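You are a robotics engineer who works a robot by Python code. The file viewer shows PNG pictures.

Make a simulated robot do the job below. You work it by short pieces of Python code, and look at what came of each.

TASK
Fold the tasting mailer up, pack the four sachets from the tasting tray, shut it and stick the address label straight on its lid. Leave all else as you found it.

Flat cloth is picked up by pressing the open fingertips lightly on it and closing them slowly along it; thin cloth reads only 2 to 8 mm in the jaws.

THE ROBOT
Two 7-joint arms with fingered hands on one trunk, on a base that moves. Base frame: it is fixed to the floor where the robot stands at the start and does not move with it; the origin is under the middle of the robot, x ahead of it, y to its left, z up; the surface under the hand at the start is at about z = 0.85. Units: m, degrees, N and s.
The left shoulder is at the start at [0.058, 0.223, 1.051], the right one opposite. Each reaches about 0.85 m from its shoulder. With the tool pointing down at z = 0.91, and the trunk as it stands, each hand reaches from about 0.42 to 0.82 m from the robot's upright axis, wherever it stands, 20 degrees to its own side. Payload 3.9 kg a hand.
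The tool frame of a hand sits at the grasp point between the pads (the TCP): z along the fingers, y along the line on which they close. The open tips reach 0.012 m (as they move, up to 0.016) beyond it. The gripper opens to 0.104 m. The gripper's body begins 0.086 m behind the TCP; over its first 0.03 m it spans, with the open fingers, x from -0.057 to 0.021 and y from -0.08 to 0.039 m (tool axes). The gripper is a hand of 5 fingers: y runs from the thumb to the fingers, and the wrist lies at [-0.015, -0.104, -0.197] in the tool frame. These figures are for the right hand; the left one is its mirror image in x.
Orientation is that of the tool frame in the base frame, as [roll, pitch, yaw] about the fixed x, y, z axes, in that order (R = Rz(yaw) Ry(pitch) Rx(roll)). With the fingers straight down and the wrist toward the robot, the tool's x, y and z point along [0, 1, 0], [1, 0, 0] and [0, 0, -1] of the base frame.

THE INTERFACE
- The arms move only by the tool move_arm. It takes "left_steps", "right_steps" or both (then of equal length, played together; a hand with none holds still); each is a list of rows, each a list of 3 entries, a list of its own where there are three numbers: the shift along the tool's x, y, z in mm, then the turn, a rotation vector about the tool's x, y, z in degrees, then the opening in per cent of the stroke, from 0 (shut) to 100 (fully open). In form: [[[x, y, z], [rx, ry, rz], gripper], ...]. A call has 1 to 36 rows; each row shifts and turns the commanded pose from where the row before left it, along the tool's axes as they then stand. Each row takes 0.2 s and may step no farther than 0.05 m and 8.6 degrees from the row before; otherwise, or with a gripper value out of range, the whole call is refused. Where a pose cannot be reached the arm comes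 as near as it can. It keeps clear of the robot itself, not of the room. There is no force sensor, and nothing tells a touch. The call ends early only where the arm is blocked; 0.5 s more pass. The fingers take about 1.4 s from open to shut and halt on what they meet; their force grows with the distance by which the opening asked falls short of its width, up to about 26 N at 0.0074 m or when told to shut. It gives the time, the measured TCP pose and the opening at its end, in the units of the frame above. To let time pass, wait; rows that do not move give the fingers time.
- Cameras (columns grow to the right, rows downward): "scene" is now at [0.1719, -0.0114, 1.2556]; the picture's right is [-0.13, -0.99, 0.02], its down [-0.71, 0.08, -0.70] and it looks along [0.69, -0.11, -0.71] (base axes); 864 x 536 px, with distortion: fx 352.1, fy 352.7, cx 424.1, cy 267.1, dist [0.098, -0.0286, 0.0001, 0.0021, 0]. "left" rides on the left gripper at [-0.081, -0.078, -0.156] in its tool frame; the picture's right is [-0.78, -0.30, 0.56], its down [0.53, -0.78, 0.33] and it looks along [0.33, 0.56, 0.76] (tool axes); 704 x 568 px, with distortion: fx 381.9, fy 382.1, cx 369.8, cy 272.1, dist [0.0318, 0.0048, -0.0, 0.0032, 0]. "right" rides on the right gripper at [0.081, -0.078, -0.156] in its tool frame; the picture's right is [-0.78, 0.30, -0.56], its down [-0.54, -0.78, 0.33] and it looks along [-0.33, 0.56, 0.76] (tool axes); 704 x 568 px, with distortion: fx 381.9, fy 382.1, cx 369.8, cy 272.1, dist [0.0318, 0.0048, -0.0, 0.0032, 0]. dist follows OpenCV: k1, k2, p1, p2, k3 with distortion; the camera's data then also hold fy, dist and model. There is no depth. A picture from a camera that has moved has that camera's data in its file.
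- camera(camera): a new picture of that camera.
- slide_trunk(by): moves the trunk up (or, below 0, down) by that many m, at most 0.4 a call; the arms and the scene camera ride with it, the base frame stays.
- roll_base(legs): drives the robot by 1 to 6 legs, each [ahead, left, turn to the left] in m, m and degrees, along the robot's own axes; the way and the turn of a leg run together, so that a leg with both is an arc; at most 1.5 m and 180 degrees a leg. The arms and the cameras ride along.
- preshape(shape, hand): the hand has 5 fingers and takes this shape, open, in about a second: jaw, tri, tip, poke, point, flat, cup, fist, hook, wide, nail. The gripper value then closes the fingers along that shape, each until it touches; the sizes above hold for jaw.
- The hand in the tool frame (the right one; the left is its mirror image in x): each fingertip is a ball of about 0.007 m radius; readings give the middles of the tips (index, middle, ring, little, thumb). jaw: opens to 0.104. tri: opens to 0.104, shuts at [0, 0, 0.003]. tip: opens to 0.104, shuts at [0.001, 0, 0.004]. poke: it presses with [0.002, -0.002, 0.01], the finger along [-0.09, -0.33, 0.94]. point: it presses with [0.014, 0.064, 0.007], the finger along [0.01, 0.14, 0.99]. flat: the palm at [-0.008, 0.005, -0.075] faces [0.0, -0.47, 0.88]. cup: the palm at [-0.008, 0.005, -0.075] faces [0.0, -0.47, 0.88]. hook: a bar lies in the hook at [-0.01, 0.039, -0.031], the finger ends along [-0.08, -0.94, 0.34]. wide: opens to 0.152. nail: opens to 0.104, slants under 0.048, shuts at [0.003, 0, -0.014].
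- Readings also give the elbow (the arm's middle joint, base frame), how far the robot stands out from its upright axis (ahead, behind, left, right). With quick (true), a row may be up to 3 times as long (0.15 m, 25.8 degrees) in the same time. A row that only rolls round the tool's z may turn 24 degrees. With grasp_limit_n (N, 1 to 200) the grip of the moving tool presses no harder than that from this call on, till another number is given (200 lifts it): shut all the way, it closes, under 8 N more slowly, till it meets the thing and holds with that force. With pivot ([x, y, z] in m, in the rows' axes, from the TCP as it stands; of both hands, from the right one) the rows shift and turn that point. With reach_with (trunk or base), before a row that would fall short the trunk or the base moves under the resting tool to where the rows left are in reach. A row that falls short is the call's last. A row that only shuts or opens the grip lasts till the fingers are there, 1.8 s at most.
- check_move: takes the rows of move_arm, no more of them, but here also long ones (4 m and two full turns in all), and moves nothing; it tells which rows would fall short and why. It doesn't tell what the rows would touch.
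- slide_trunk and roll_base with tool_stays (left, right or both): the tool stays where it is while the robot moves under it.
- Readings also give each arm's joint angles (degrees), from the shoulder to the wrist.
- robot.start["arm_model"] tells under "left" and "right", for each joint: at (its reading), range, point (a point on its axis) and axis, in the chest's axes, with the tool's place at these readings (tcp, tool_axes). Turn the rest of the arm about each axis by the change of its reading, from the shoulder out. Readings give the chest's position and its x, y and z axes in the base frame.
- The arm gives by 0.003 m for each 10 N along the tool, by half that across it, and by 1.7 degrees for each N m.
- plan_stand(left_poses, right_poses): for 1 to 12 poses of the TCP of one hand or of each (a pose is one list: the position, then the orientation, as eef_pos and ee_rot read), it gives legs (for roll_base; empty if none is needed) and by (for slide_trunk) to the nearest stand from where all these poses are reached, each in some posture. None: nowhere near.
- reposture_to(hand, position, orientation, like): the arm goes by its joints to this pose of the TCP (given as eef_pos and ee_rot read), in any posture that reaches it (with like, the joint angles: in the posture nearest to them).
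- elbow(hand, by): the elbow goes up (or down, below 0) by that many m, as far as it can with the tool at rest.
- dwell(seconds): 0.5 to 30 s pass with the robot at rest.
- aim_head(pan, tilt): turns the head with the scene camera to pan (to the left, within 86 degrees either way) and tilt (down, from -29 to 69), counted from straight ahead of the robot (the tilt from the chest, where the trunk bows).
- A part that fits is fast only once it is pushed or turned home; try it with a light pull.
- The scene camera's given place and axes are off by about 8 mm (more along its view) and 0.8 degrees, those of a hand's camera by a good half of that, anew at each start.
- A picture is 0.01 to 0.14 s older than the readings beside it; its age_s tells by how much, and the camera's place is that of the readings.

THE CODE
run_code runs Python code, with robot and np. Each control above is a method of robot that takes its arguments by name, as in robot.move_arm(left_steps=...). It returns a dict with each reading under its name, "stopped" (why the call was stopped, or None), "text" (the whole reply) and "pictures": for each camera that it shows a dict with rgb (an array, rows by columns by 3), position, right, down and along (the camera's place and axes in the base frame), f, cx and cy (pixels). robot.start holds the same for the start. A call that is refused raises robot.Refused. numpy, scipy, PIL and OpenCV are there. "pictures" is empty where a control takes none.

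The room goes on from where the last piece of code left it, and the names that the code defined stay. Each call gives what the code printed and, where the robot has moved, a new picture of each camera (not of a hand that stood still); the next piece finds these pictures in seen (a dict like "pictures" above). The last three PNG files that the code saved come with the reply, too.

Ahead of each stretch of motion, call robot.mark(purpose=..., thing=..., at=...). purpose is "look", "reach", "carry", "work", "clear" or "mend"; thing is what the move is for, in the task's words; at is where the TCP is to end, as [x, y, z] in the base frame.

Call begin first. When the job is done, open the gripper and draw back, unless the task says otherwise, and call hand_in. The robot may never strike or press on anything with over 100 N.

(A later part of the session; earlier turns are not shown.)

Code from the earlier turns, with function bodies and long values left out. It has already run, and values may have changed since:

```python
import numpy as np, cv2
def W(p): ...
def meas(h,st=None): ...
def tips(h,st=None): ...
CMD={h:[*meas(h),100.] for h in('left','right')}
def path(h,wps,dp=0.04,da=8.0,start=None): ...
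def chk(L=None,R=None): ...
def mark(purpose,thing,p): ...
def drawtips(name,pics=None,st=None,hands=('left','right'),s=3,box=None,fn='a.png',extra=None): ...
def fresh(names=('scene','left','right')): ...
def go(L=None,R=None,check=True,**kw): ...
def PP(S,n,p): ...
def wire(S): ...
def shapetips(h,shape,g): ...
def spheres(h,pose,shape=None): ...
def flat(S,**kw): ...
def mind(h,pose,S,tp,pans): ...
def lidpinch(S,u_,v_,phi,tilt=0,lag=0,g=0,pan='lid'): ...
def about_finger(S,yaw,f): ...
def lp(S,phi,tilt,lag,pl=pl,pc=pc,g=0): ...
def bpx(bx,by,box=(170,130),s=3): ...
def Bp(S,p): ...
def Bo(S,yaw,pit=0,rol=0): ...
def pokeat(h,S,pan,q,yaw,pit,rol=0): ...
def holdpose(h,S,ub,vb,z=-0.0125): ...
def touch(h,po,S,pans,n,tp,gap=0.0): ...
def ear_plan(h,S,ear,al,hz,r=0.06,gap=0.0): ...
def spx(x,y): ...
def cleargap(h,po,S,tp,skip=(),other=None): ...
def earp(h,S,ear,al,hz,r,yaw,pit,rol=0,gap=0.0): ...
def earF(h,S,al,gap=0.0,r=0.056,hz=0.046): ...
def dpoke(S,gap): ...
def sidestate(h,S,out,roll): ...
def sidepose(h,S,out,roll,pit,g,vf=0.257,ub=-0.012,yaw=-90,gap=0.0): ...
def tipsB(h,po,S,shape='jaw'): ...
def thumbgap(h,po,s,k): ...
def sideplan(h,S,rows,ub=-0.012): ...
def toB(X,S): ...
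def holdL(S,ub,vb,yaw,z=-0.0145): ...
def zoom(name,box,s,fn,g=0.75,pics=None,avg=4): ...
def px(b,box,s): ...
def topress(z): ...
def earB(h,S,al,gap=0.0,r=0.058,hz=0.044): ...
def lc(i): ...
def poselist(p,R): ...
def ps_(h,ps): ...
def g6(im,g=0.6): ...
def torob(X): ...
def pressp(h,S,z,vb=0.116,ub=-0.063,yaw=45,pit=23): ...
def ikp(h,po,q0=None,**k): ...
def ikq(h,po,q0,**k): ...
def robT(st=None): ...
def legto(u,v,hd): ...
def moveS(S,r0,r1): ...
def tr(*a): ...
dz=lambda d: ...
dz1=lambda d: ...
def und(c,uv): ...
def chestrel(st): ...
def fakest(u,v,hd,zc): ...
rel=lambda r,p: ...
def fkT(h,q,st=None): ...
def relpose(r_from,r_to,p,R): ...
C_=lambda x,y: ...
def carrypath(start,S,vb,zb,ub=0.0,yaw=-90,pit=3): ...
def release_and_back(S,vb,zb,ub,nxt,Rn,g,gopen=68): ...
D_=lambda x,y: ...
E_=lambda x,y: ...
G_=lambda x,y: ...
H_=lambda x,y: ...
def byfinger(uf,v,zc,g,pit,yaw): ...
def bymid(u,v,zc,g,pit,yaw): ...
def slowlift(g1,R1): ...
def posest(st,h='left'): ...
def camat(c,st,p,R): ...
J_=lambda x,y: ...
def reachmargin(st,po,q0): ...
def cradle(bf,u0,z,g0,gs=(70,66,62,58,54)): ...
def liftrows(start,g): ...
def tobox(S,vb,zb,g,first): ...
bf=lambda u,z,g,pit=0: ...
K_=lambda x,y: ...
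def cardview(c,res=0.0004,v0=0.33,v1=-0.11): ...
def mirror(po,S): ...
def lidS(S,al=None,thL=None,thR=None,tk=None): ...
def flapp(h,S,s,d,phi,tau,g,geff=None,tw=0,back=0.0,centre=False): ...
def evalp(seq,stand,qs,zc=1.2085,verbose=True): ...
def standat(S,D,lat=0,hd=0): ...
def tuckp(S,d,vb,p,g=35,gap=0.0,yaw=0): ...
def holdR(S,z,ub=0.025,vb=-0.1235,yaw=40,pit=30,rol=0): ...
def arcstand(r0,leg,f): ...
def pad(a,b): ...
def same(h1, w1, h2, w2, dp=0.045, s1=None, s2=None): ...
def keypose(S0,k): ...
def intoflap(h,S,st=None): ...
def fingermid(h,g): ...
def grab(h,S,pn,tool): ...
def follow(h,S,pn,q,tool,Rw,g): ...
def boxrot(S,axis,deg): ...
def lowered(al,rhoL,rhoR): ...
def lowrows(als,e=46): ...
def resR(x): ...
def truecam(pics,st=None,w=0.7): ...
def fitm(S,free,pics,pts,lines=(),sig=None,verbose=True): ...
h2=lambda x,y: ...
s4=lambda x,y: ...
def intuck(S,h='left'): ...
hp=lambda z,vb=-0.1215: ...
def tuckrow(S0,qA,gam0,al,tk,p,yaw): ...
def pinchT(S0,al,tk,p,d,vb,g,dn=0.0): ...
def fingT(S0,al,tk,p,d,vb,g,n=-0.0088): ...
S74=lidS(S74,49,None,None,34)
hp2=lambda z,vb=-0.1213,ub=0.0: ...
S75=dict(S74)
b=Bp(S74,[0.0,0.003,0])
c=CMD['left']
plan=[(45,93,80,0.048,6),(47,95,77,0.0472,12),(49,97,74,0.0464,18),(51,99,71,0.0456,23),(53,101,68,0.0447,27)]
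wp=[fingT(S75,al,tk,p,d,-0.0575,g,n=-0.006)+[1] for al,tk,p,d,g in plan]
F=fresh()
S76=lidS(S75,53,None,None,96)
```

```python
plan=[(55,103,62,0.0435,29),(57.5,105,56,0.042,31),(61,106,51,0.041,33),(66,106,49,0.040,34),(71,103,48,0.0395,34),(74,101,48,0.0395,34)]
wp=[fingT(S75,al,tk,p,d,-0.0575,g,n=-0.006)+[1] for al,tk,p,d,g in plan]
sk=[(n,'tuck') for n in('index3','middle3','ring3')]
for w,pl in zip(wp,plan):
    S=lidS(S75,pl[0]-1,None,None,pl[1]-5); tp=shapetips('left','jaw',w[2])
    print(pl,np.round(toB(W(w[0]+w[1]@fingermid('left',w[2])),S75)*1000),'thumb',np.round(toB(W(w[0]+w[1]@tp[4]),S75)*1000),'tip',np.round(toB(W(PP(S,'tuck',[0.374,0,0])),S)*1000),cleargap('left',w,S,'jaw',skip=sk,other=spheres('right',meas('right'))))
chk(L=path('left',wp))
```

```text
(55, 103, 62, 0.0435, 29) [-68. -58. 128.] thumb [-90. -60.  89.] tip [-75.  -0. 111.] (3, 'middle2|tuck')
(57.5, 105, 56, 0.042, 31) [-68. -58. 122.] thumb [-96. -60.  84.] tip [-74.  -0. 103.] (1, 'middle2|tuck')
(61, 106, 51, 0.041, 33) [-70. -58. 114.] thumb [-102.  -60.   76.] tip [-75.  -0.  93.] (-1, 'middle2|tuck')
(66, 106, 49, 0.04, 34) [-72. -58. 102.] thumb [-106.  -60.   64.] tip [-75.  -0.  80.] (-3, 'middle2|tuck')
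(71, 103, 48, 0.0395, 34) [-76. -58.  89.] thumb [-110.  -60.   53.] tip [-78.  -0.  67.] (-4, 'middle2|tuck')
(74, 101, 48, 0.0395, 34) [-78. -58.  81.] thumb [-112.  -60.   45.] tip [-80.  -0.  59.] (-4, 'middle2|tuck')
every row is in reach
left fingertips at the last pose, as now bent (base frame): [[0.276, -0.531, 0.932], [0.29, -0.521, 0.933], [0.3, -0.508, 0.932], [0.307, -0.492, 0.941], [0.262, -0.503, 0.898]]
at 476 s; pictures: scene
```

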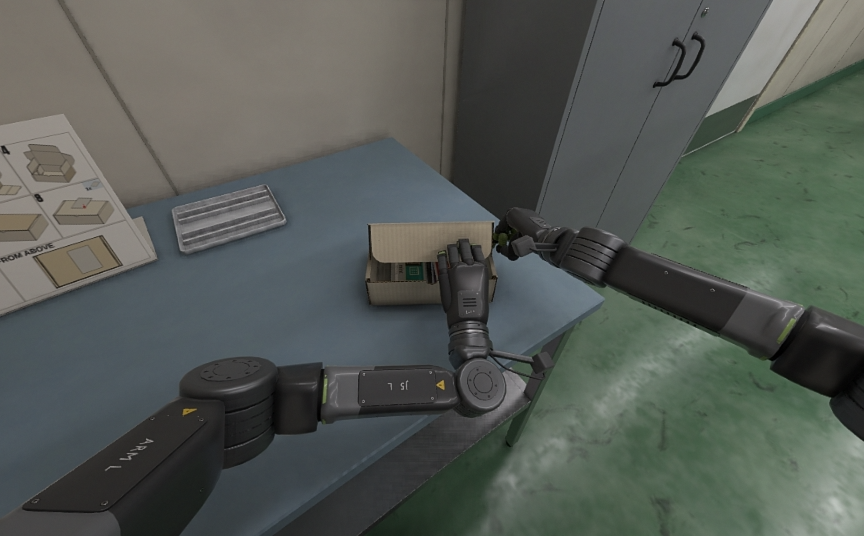

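```python
plan=[(53.5,102,61.5,0.0437,28),(55,104,55.5,0.0425,32),(58,105,54,0.0418,38),(61.5,106,54,0.0414,42)]
wp=[fingT(S75,al,tk,p,d,-0.0575,g,n=-0.006)+[1] for al,tk,p,d,g in plan]
mark('work','mailer lid',wp[-1][0])
r=go(L=path('left',wp))
F=fresh()
S76=lidS(S75,60,None,None,101)
drawtips('left',pics=F,s=2,fn='a.png',extra=wire(S76))
drawtips('right',pics=F,s=2,fn='b.png',extra=wire(S76))
drawtips('scene',pics=F,s=4,box=(300,120,570,350),fn='c.png',extra=wire(S76))
print(intuck(S76))
```

```text
t 477.2
left jaw p [-0.0729 -0.5809  0.0929] err mm [-1.8 -0.   1.8] rot [-0.1 -0.3 -0.2] w 0.0439 elbow [-0.12 -0.18  0.15] q [51.6, 5.7, -88.4, 89.9, -40.4, -87.0, 92.8]
   tips tool [[-5.9, 31.4, 4.0], [11.3, 29.1, 4.5], [27.2, 28.5, -0.2], [42.0, 31.0, -12.7], [0.0, -28.7, 3.0]]
   tips bench [[-57.5, -597.1, 116.0], [-49.2, -582.0, 113.8], [-44.4, -566.3, 116.0], [-44.0, -549.1, 125.2], [-85.2, -573.4, 67.9]]
right poke p [-0.0282 -0.685   0.0851] err mm [0.1 0.1 7.2] rot [-0.7  0.6  0. ] w 0.0001 elbow [-0.52 -0.71  0.25] q [63.9, 42.6, -77.5, 87.4, 27.9, -24.9, 70.4]
   tips tool [[1.5, 3.1, 3.9], [-8.6, -3.6, -46.6], [-25.1, -7.0, -54.8], [-36.8, -9.7, -62.5], [5.5, -3.0, -40.8]]
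   tips bench [[-23.3, -684.4, 83.6], [-58.0, -698.4, 119.6], [-69.8, -712.9, 119.3], [-79.5, -723.4, 120.5], [-50.3, -685.3, 120.0]]
[[42.2, -66.8, -3.2], [44.6, -49.6, -3.3], [43.9, -33.7, -7.9], [37.9, -18.8, -19.1], [99.4, -61.1, -21.6]]
at 477 s; pictures: scene, left, a.png, b.png, c.png
```

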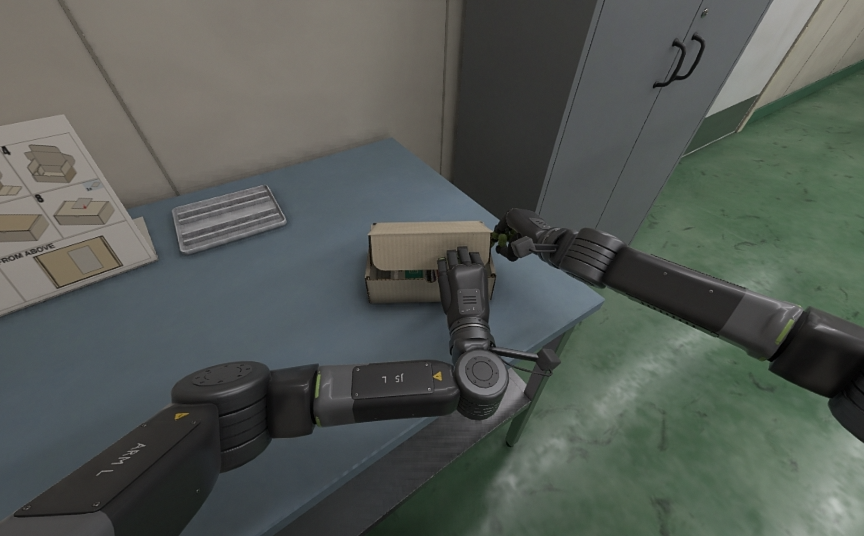

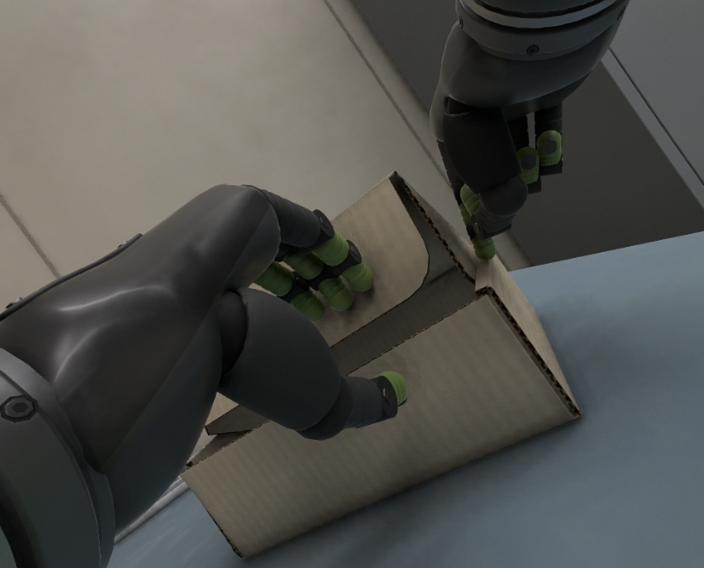

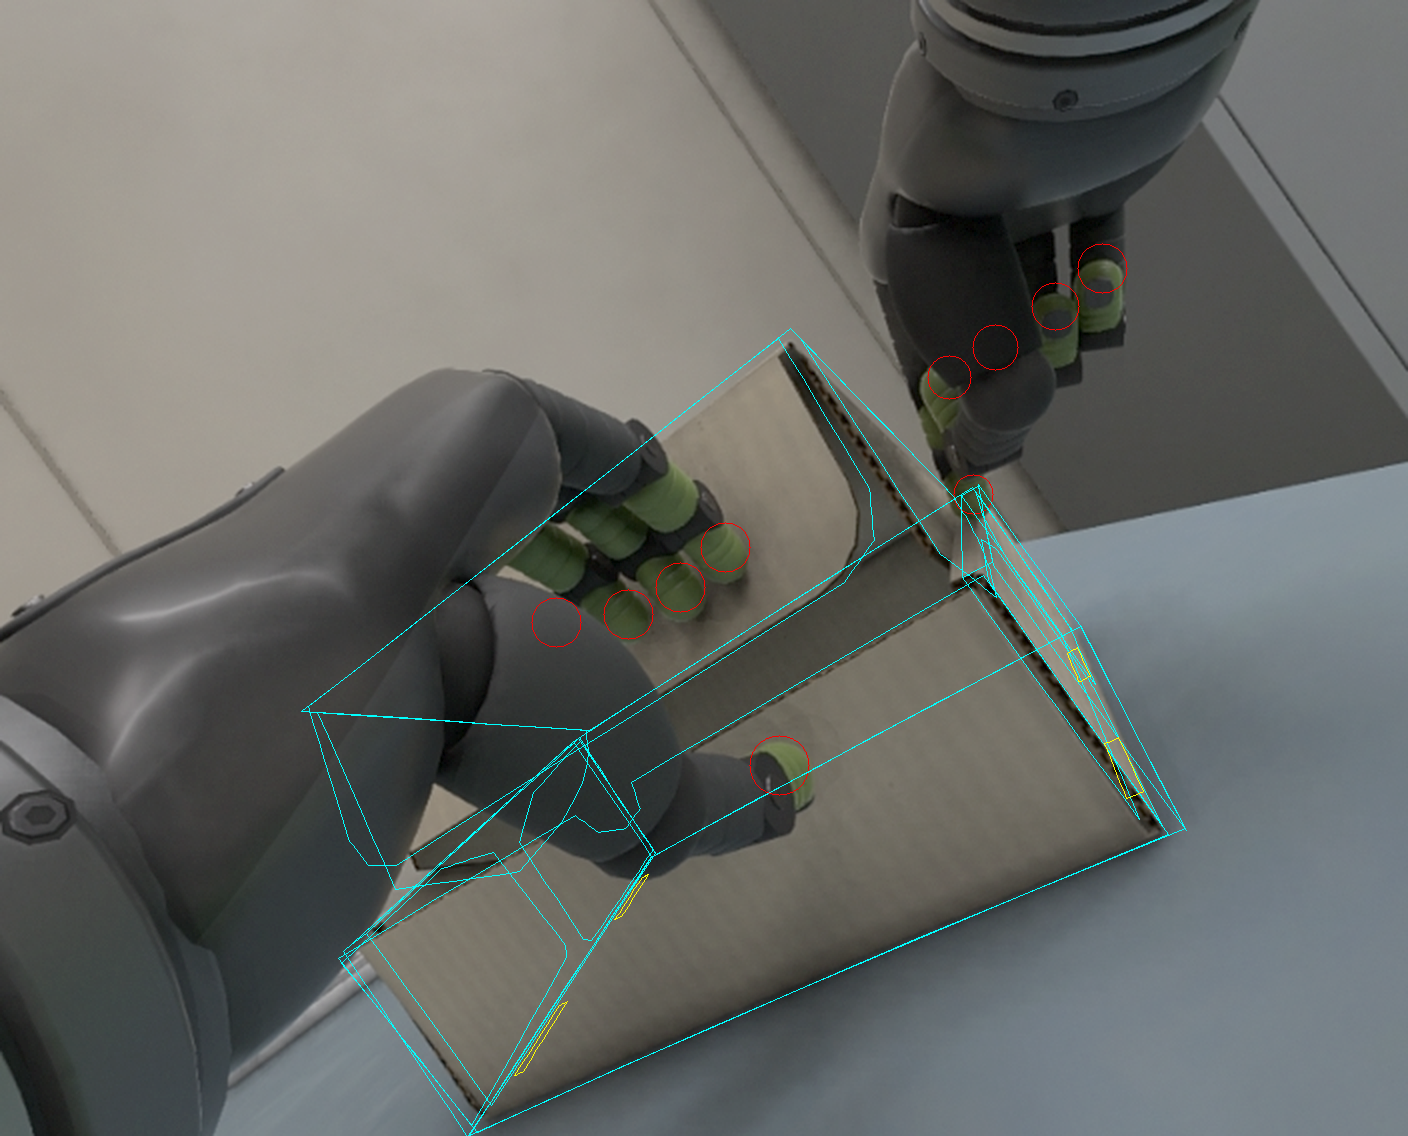

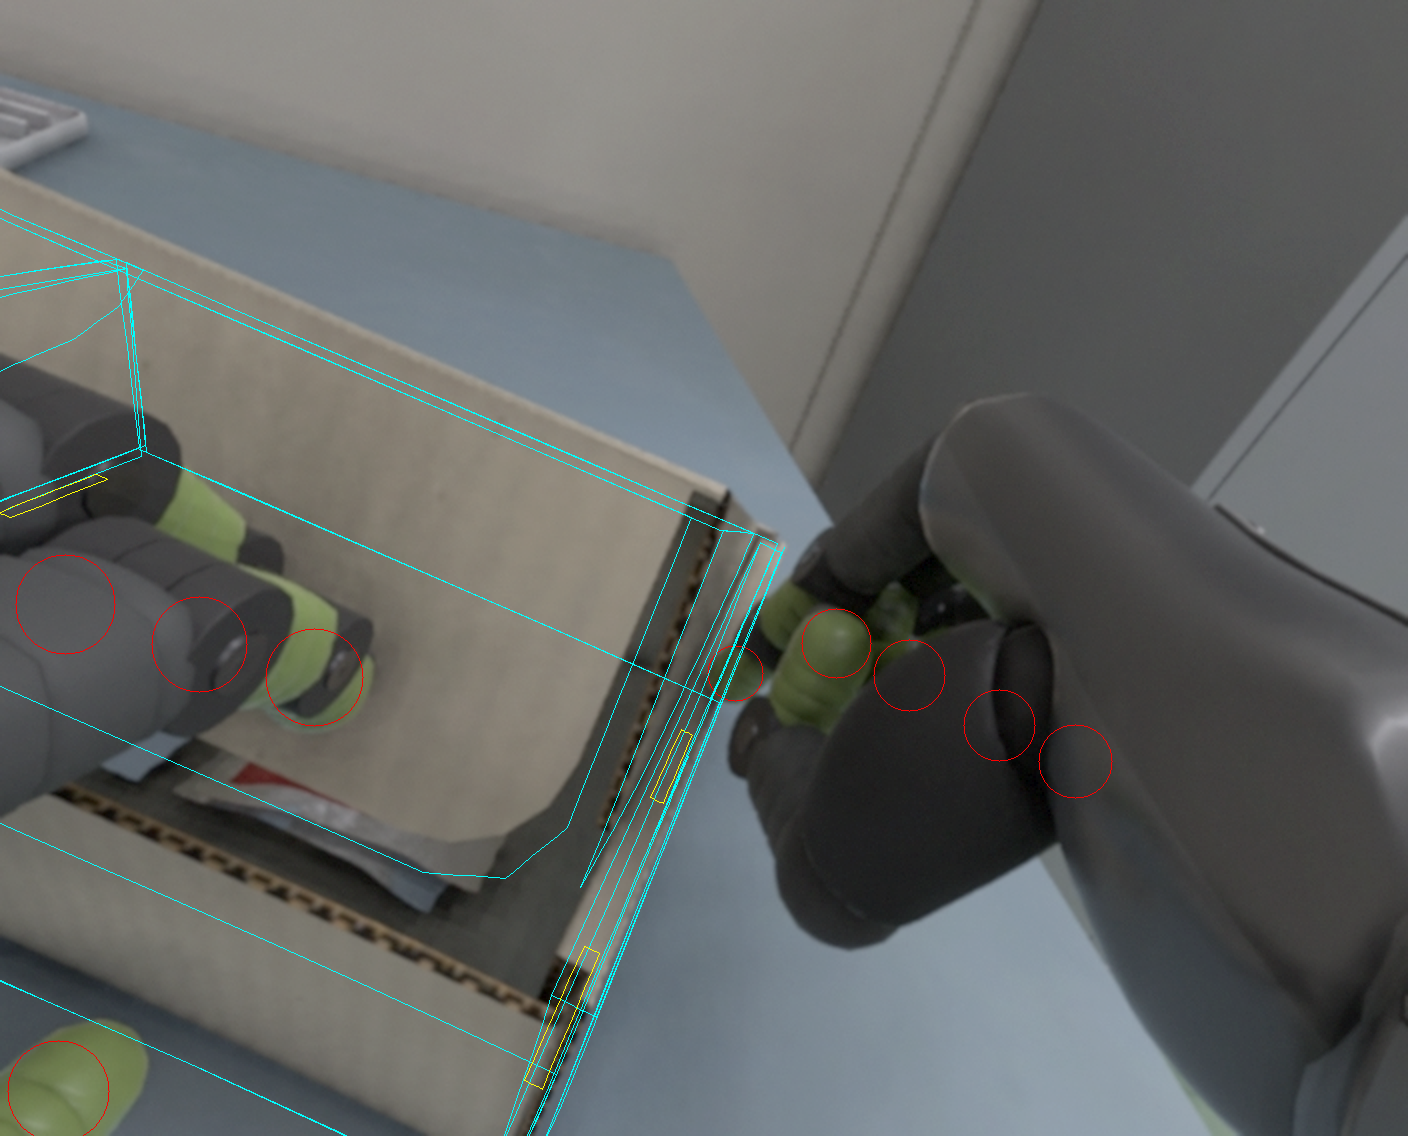

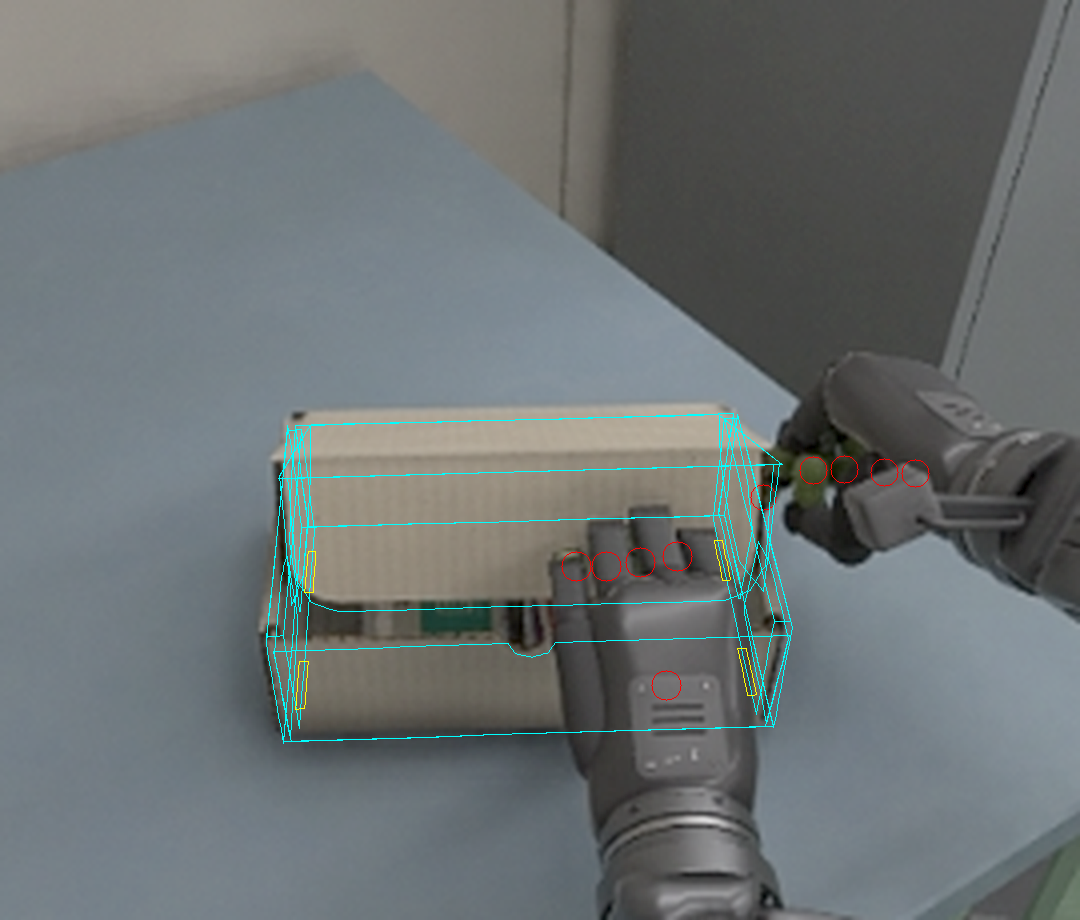

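```python
pts=[('scene','front',[-0.0797,0.1205,0],s4(283,735)),('scene','front',[-0.0797,-0.1205,0],s4(768,720)),
('scene','lid',[0.309,0.112,0],s4(273,458)),('scene','lid',[0.309,-0.112,0],s4(770,446)),('scene','lid',[0.1545,0.112,0],s4(297,413)),('scene','lid',[0.1545,-0.112,0],s4(726,405)),
('right','lid',[0.309,-0.112,0],h2(729,491)),
('left','lid',[0.309,-0.112,0],h2(790,343)),('left','front',[-0.1546,-0.1205,0],h2(976,588)),('left','front',[-0.0797,-0.1205,0],h2(1155,836)),('left','front',[-0.0797,0.1205,0],h2(486,1117)),('left','front',[-0.1546,0.1205,0],h2(362,951))]
lines=[('scene','tuck',[0.374,-0.09,0],[0.374,0.09,0],s4(400,601)),('scene','tuck',[0.374,-0.09,0],[0.374,0.09,0],s4(500,599)),
('right','front',[-0.1546,-0.12,0],[-0.1546,0.12,0],h2(100,816)),('right','front',[-0.1546,-0.12,0],[-0.1546,0.12,0],h2(400,958)),('right','tuck',[0.374,-0.09,0],[0.374,0.09,0],h2(250,762)),('right','tuck',[0.374,-0.09,0],[0.374,0.09,0],h2(400,830)),
('left','tuck',[0.374,-0.09,0],[0.374,0.09,0],h2(700,668)),('left','tuck',[0.374,-0.09,0],[0.374,0.09,0],h2(800,603)),('left','tuck',[0.31,-0.1078,0],[0.359,-0.1078,0],h2(838,460))]
S77=fitm(S76,['u','v','yaw','lid','tuck','front','back'],F,pts,lines,sig={'back':1.0,'front':2})
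print(intuck(S77))
print('tip',np.round(toB(W(PP(S77,'tuck',[0.374,0,0])),S77)*1000,1),'front top',np.round(toB(W(PP(S77,'front',[-0.1546,0.05,0.0028])),S77)*1000,1))
print(np.round(toB(W(np.array(tips('right'))),S77)*1000,1)[0])
print(np.round(toB(W(np.array(tips('left'))),S77)*1000,1))
c=CMD['left']; print('cmd',np.round(toB(W(c[0]+c[1]@fingermid('left',c[2])),S77)*1000,1))
drawtips('left',pics=F,s=2,fn='a.png',extra=wire(S77))
drawtips('right',pics=F,s=2,fn='b.png',extra=wire(S77))
```

```text
[0.9, -1.0, -2.3, -0.1, 0.4, 1.7, 1.1, 2.1, 3.1, 0.4, -3.0, 0.3, -5.7, 4.3, -0.5, -3.6, -1.9, -6.3, -1.3, -4.1, -1.2, -1.0, -6.3, -3.0, -0.7, -0.7, 1.4, -0.9, -0.5, -0.4, -6.5, -6.0, 2.0]
{'u': (0.0432, 1.0), 'v': (-0.5783, 0.7), 'yaw': (-32.1, 0.4), 'lid': (62.5, 1.6), 'tuck': (95.1, 2.0), 'front': (85.7, 0.9), 'back': (87.5, 1.4)}
[[45.4, -69.4, -5.9], [47.9, -52.3, -6.0], [47.8, -36.4, -10.7], [43.0, -21.6, -22.6], [104.3, -64.1, -18.4]]
tip [-78.2  -0.   95.8] front top [-82.6  50.   77.7]
[   0.  -125.2   83.6]
[[ -75.3  -69.5  116. ]
 [ -76.4  -52.3  113.8]
 [ -80.7  -36.4  116. ]
 [ -89.4  -21.6  125.2]
 [-111.4  -64.1   67.9]]
cmd [-75.5 -60.1 112.2]
at 477 s; pictures: a.png, b.png
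```

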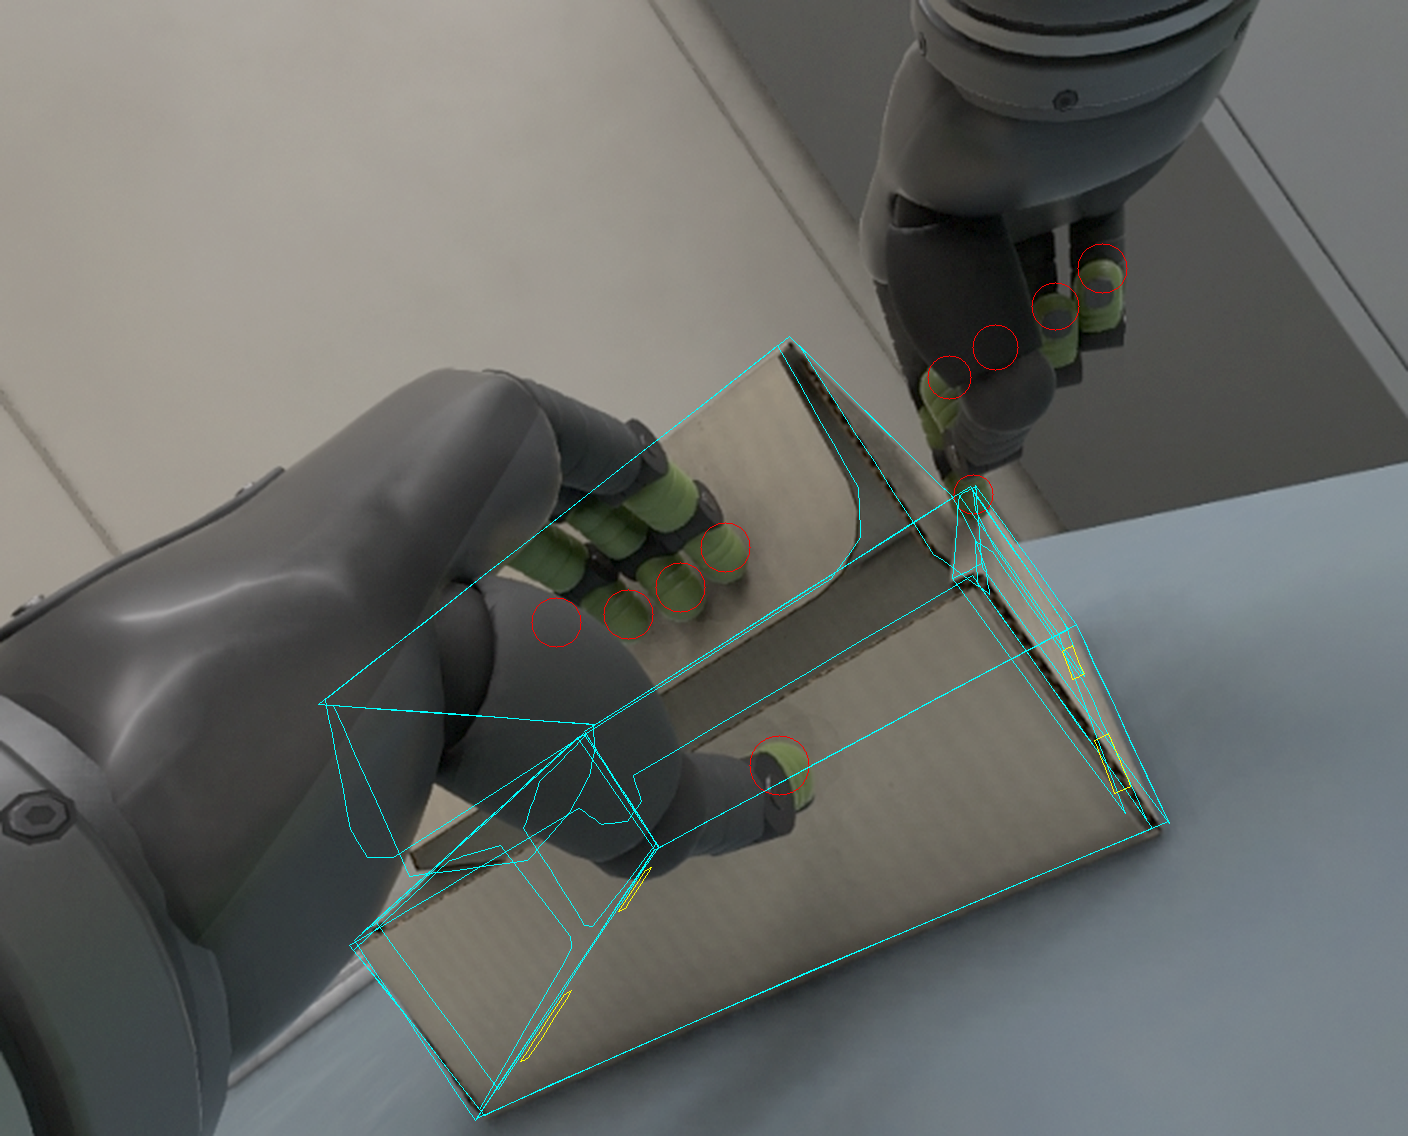

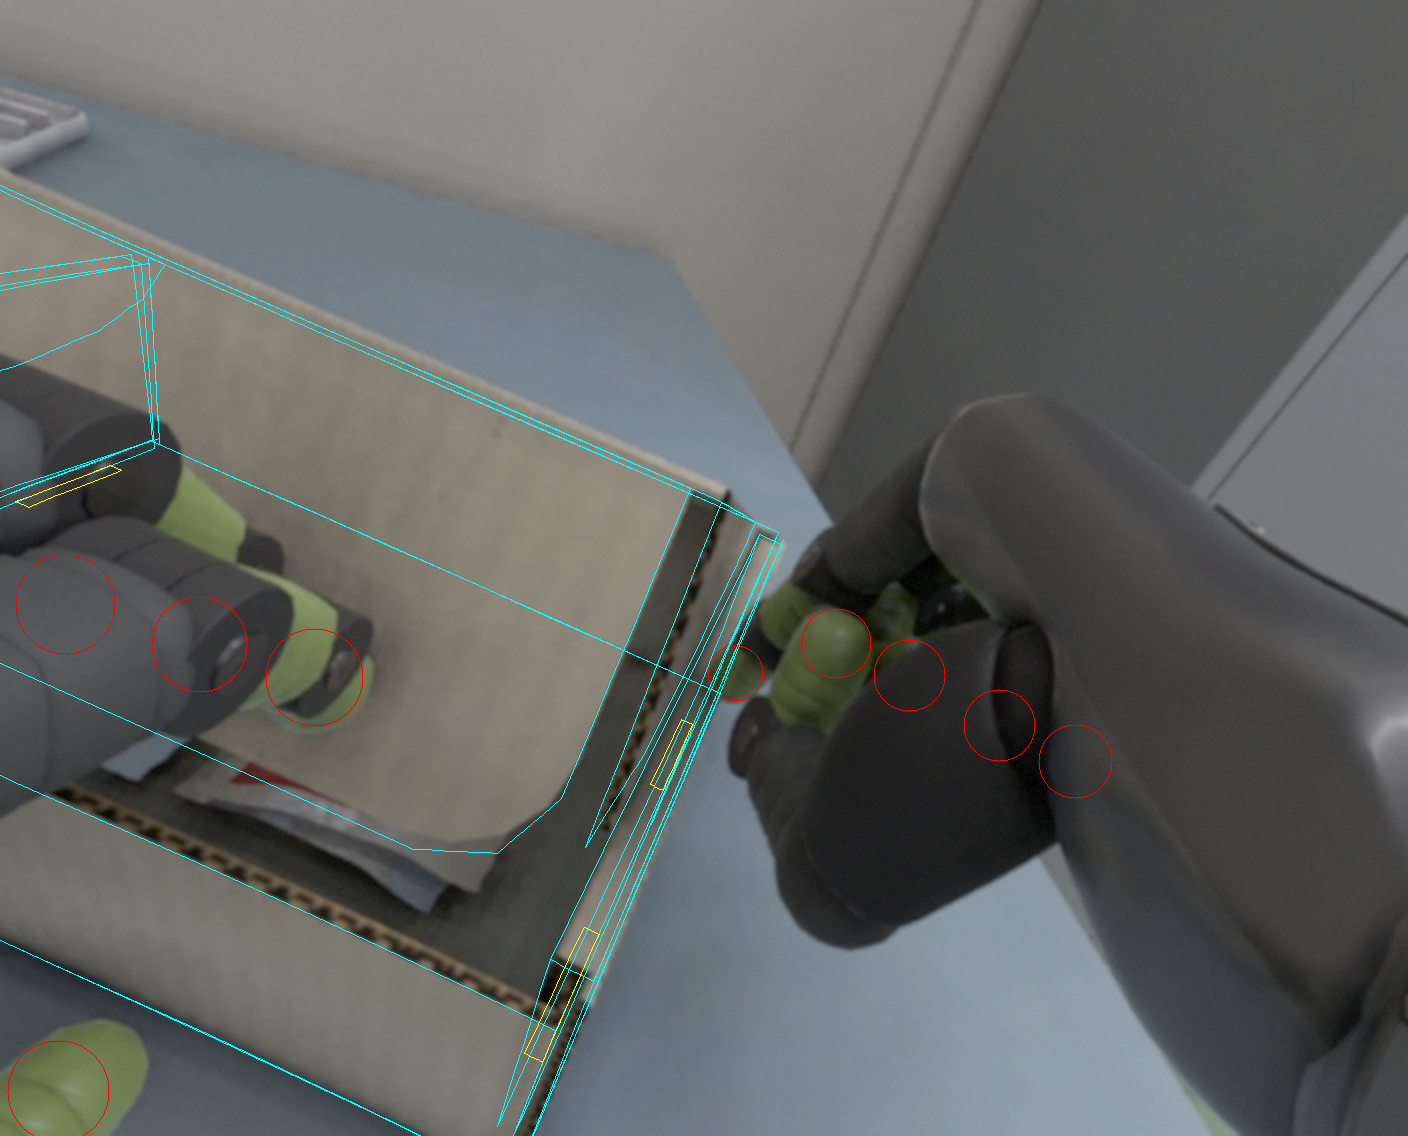

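```python
def fpose(S,ub,z,p,g,vb=-0.060,yaw=0):
    R_=Bo(S,yaw,p); return [Bp(S,[ub,vb,z])-R_@fingermid('left',g),R_,g]
wp=[fpose(S77,-0.0735,0.104,54,42)+[1],fpose(S77,-0.0735,0.095,53,42)+[1],fpose(S77,-0.0755,0.0865,52,42)+[2]]
mark('work','mailer tuck flap',wp[-1][0])
r=go(L=path('left',wp))
F=fresh()
S78=lidS(S77,70,None,None,99)
drawtips('left',pics=F,s=2,fn='a.png',extra=wire(S78))
zoom('right',(0,0,704,568),2,'b.png')
zoom('scene',(300,120,570,350),4,'c.png')
print(intuck(S78))
```

```text
t 478.5
left jaw p [-0.0733 -0.5796  0.0671] err mm [-1.8  0.5  1. ] rot [ 0.  -0.5 -0. ] w 0.0431 elbow [-0.13 -0.17  0.14] q [49.9, 6.1, -88.5, 88.1, -40.2, -84.5, 94.4]
   tips tool [[-5.8, 27.9, 3.9], [11.3, 29.1, 4.5], [27.2, 28.5, -0.2], [42.0, 31.0, -12.7], [0.0, -28.7, 3.0]]
   tips bench [[-59.3, -595.3, 86.7], [-49.1, -581.5, 87.2], [-44.0, -565.9, 89.5], [-43.0, -548.9, 99.1], [-86.3, -571.5, 42.6]]
right poke p [-0.0273 -0.687   0.0847] err mm [ 0.9 -2.   6.8] rot [-0.8  0.7  0.2] w 0.0001 elbow [-0.52 -0.71  0.25] q [64.0, 42.6, -77.4, 87.3, 28.0, -24.9, 70.4]
   tips tool [[2.6, -4.4, 1.4], [-8.6, -3.6, -46.6], [-25.1, -7.0, -54.8], [-36.8, -9.7, -62.5], [5.5, -3.0, -40.8]]
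   tips bench [[-29.4, -682.6, 82.6], [-57.2, -700.4, 119.2], [-69.1, -714.9, 118.8], [-78.8, -725.3, 120.0], [-49.5, -687.3, 119.5]]
[[45.8, -68.9, -7.0], [45.1, -51.8, -5.8], [43.6, -35.8, -10.2], [35.7, -20.9, -20.1], [95.9, -63.1, -33.5]]
at 479 s; pictures: scene, left, a.png, b.png, c.png
```

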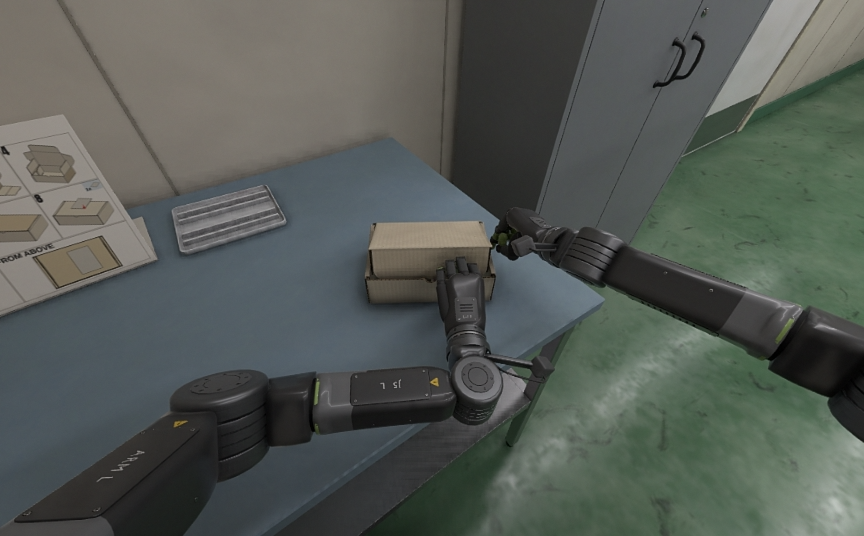

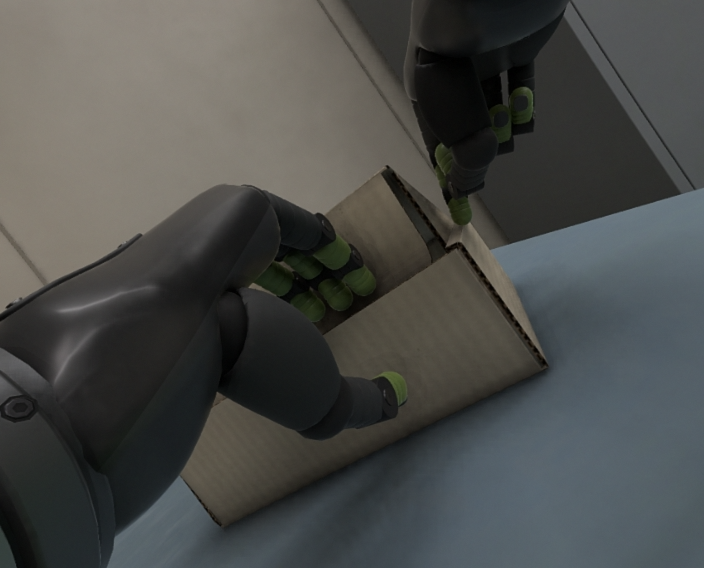

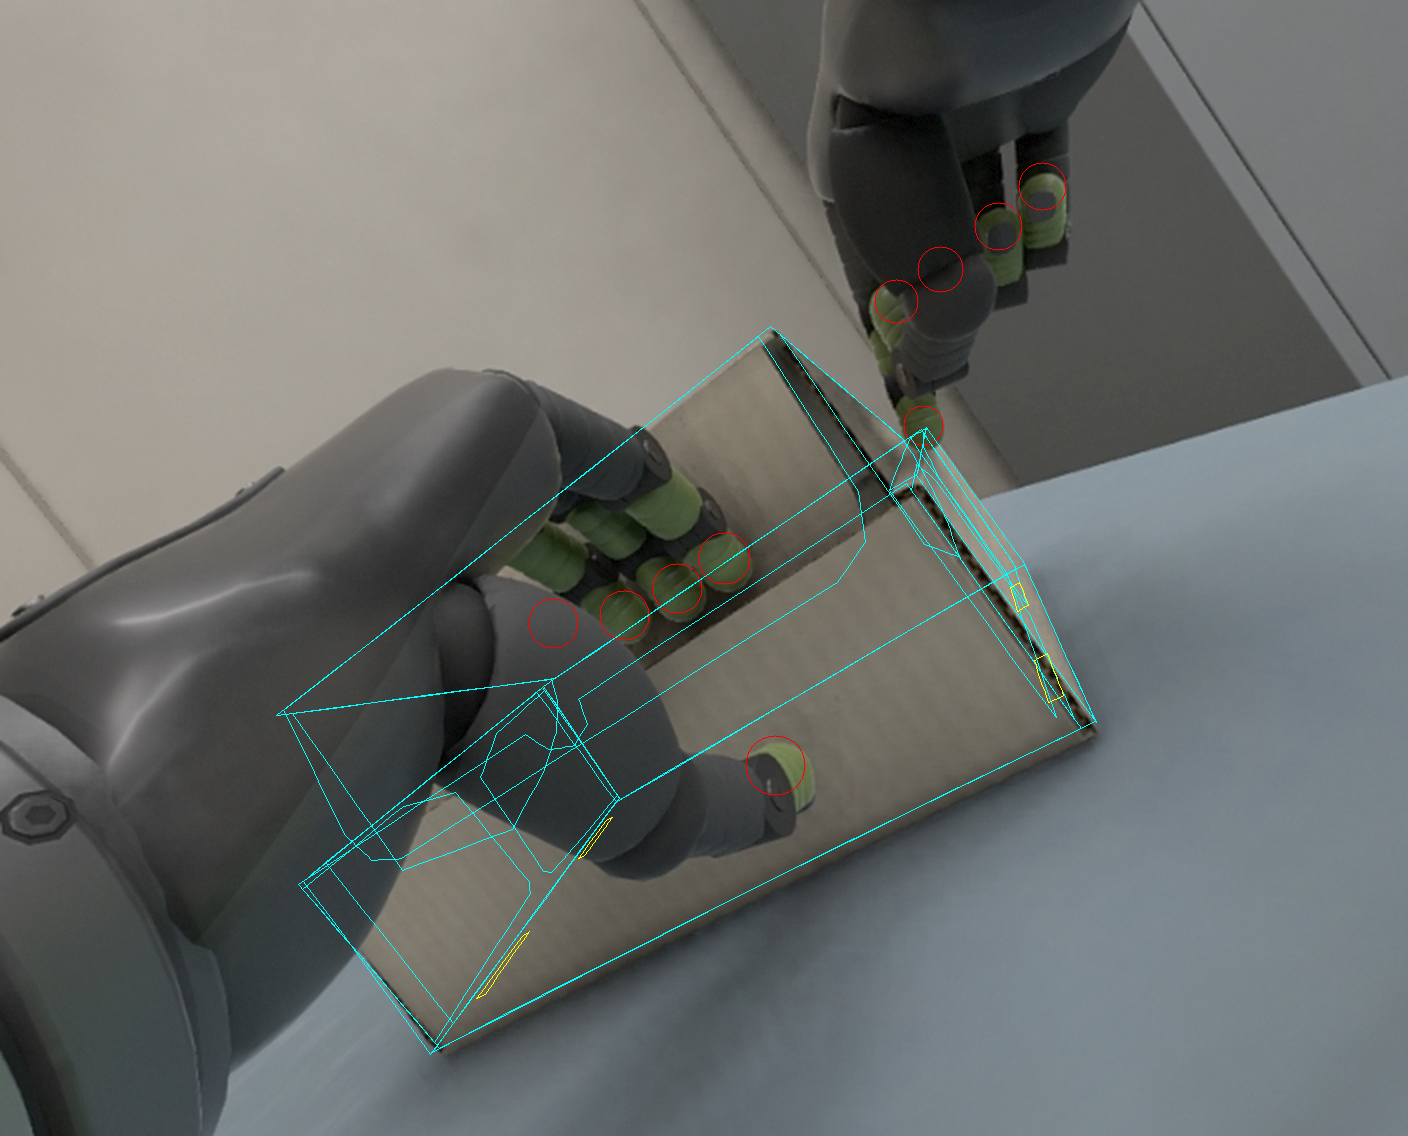

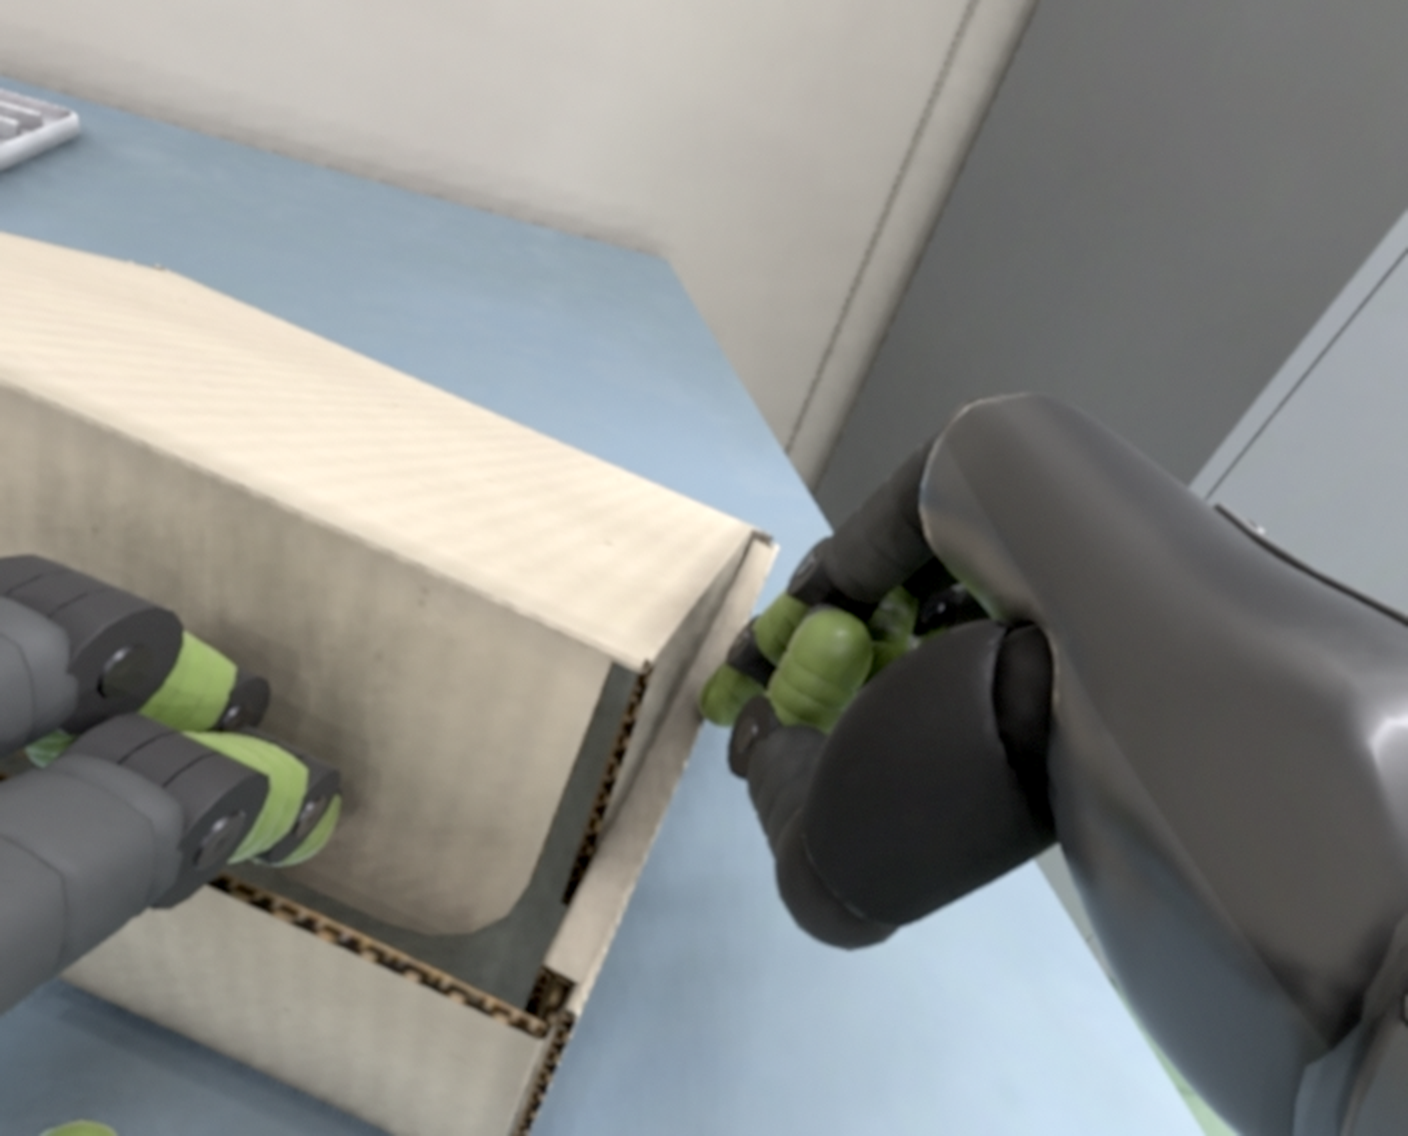

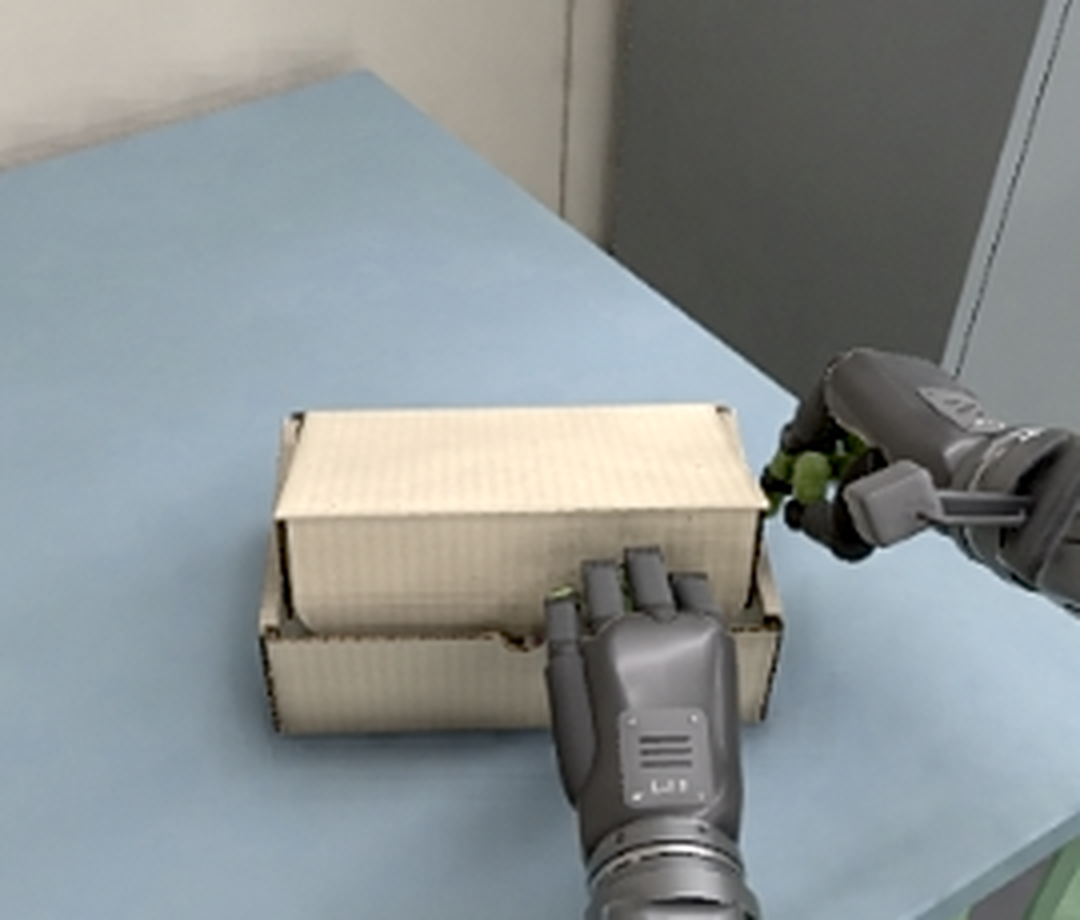

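```python
wp=[fpose(S77,-0.083,0.0875,52,42)+[1],fpose(S77,-0.094,0.091,51,42)+[1],fpose(S77,-0.095,0.125,46,47,-0.05)+[2],fpose(S77,-0.078,0.150,42,52,-0.04)+[1],fpose(S77,-0.050,0.148,40,52,-0.035)+[1]]
for w in wp[2:]: print(cleargap('left',w,S78,'jaw',other=spheres('right',meas('right'))))
print(cleargap('left',fpose(S77,-0.055,0.085,40,52,-0.035),lidS(S77,90,None,None,86),'jaw',skip=[(n,'lid') for n in('index3','middle3','ring3')],other=spheres('right',meas('right'))))
mark('reach','mailer lid',wp[-1][0])
r=go(L=path('left',wp))
F=fresh()
S78=lidS(S77,70,None,None,93)
drawtips('left',pics=F,s=2,fn='a.png',extra=wire(S78))
zoom('right',(0,0,704,568),2,'b.png')
zoom('scene',(300,120,570,350),4,'c.png')
```

```text
(21, 'middle3|tuck')
(15, 'middle3|tuck')
(11, 'middle3|lid')
(11, 'index3|tuck')
t 480.3
left jaw p [-0.0438 -0.5669  0.1297] err mm [-0.7  1.5  0.7] rot [ 0.  -0.1 -0. ] w 0.0528 elbow [-0.09 -0.17  0.18] q [56.7, 10.3, -78.0, 98.8, -19.2, -86.3, 79.9]
   tips tool [[-5.6, 34.1, 4.5], [10.9, 34.0, 4.5], [27.0, 35.1, 0.0], [42.3, 36.9, -11.9], [0.7, -34.3, 3.9]]
   tips bench [[-22.2, -587.0, 148.2], [-13.5, -573.0, 148.1], [-6.7, -558.3, 152.2], [-3.8, -542.0, 162.5], [-63.6, -553.7, 104.7]]
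right poke p [-0.0272 -0.6871  0.0845] err mm [ 1.1 -2.   6.6] rot [-0.6  0.7  0.2] w 0.0001 elbow [-0.52 -0.72  0.25] q [64.1, 42.7, -77.5, 87.4, 28.2, -24.9, 70.3]
   tips tool [[3.5, -6.4, 0.8], [-8.6, -3.6, -46.6], [-25.1, -7.0, -54.8], [-36.8, -9.7, -62.5], [5.5, -3.0, -40.8]]
   tips bench [[-30.9, -681.1, 82.4], [-56.9, -700.6, 119.0], [-68.8, -715.0, 118.7], [-78.5, -725.5, 119.9], [-49.2, -687.4, 119.4]]
at 480 s; pictures: scene, left, a.png, b.png, c.png
```

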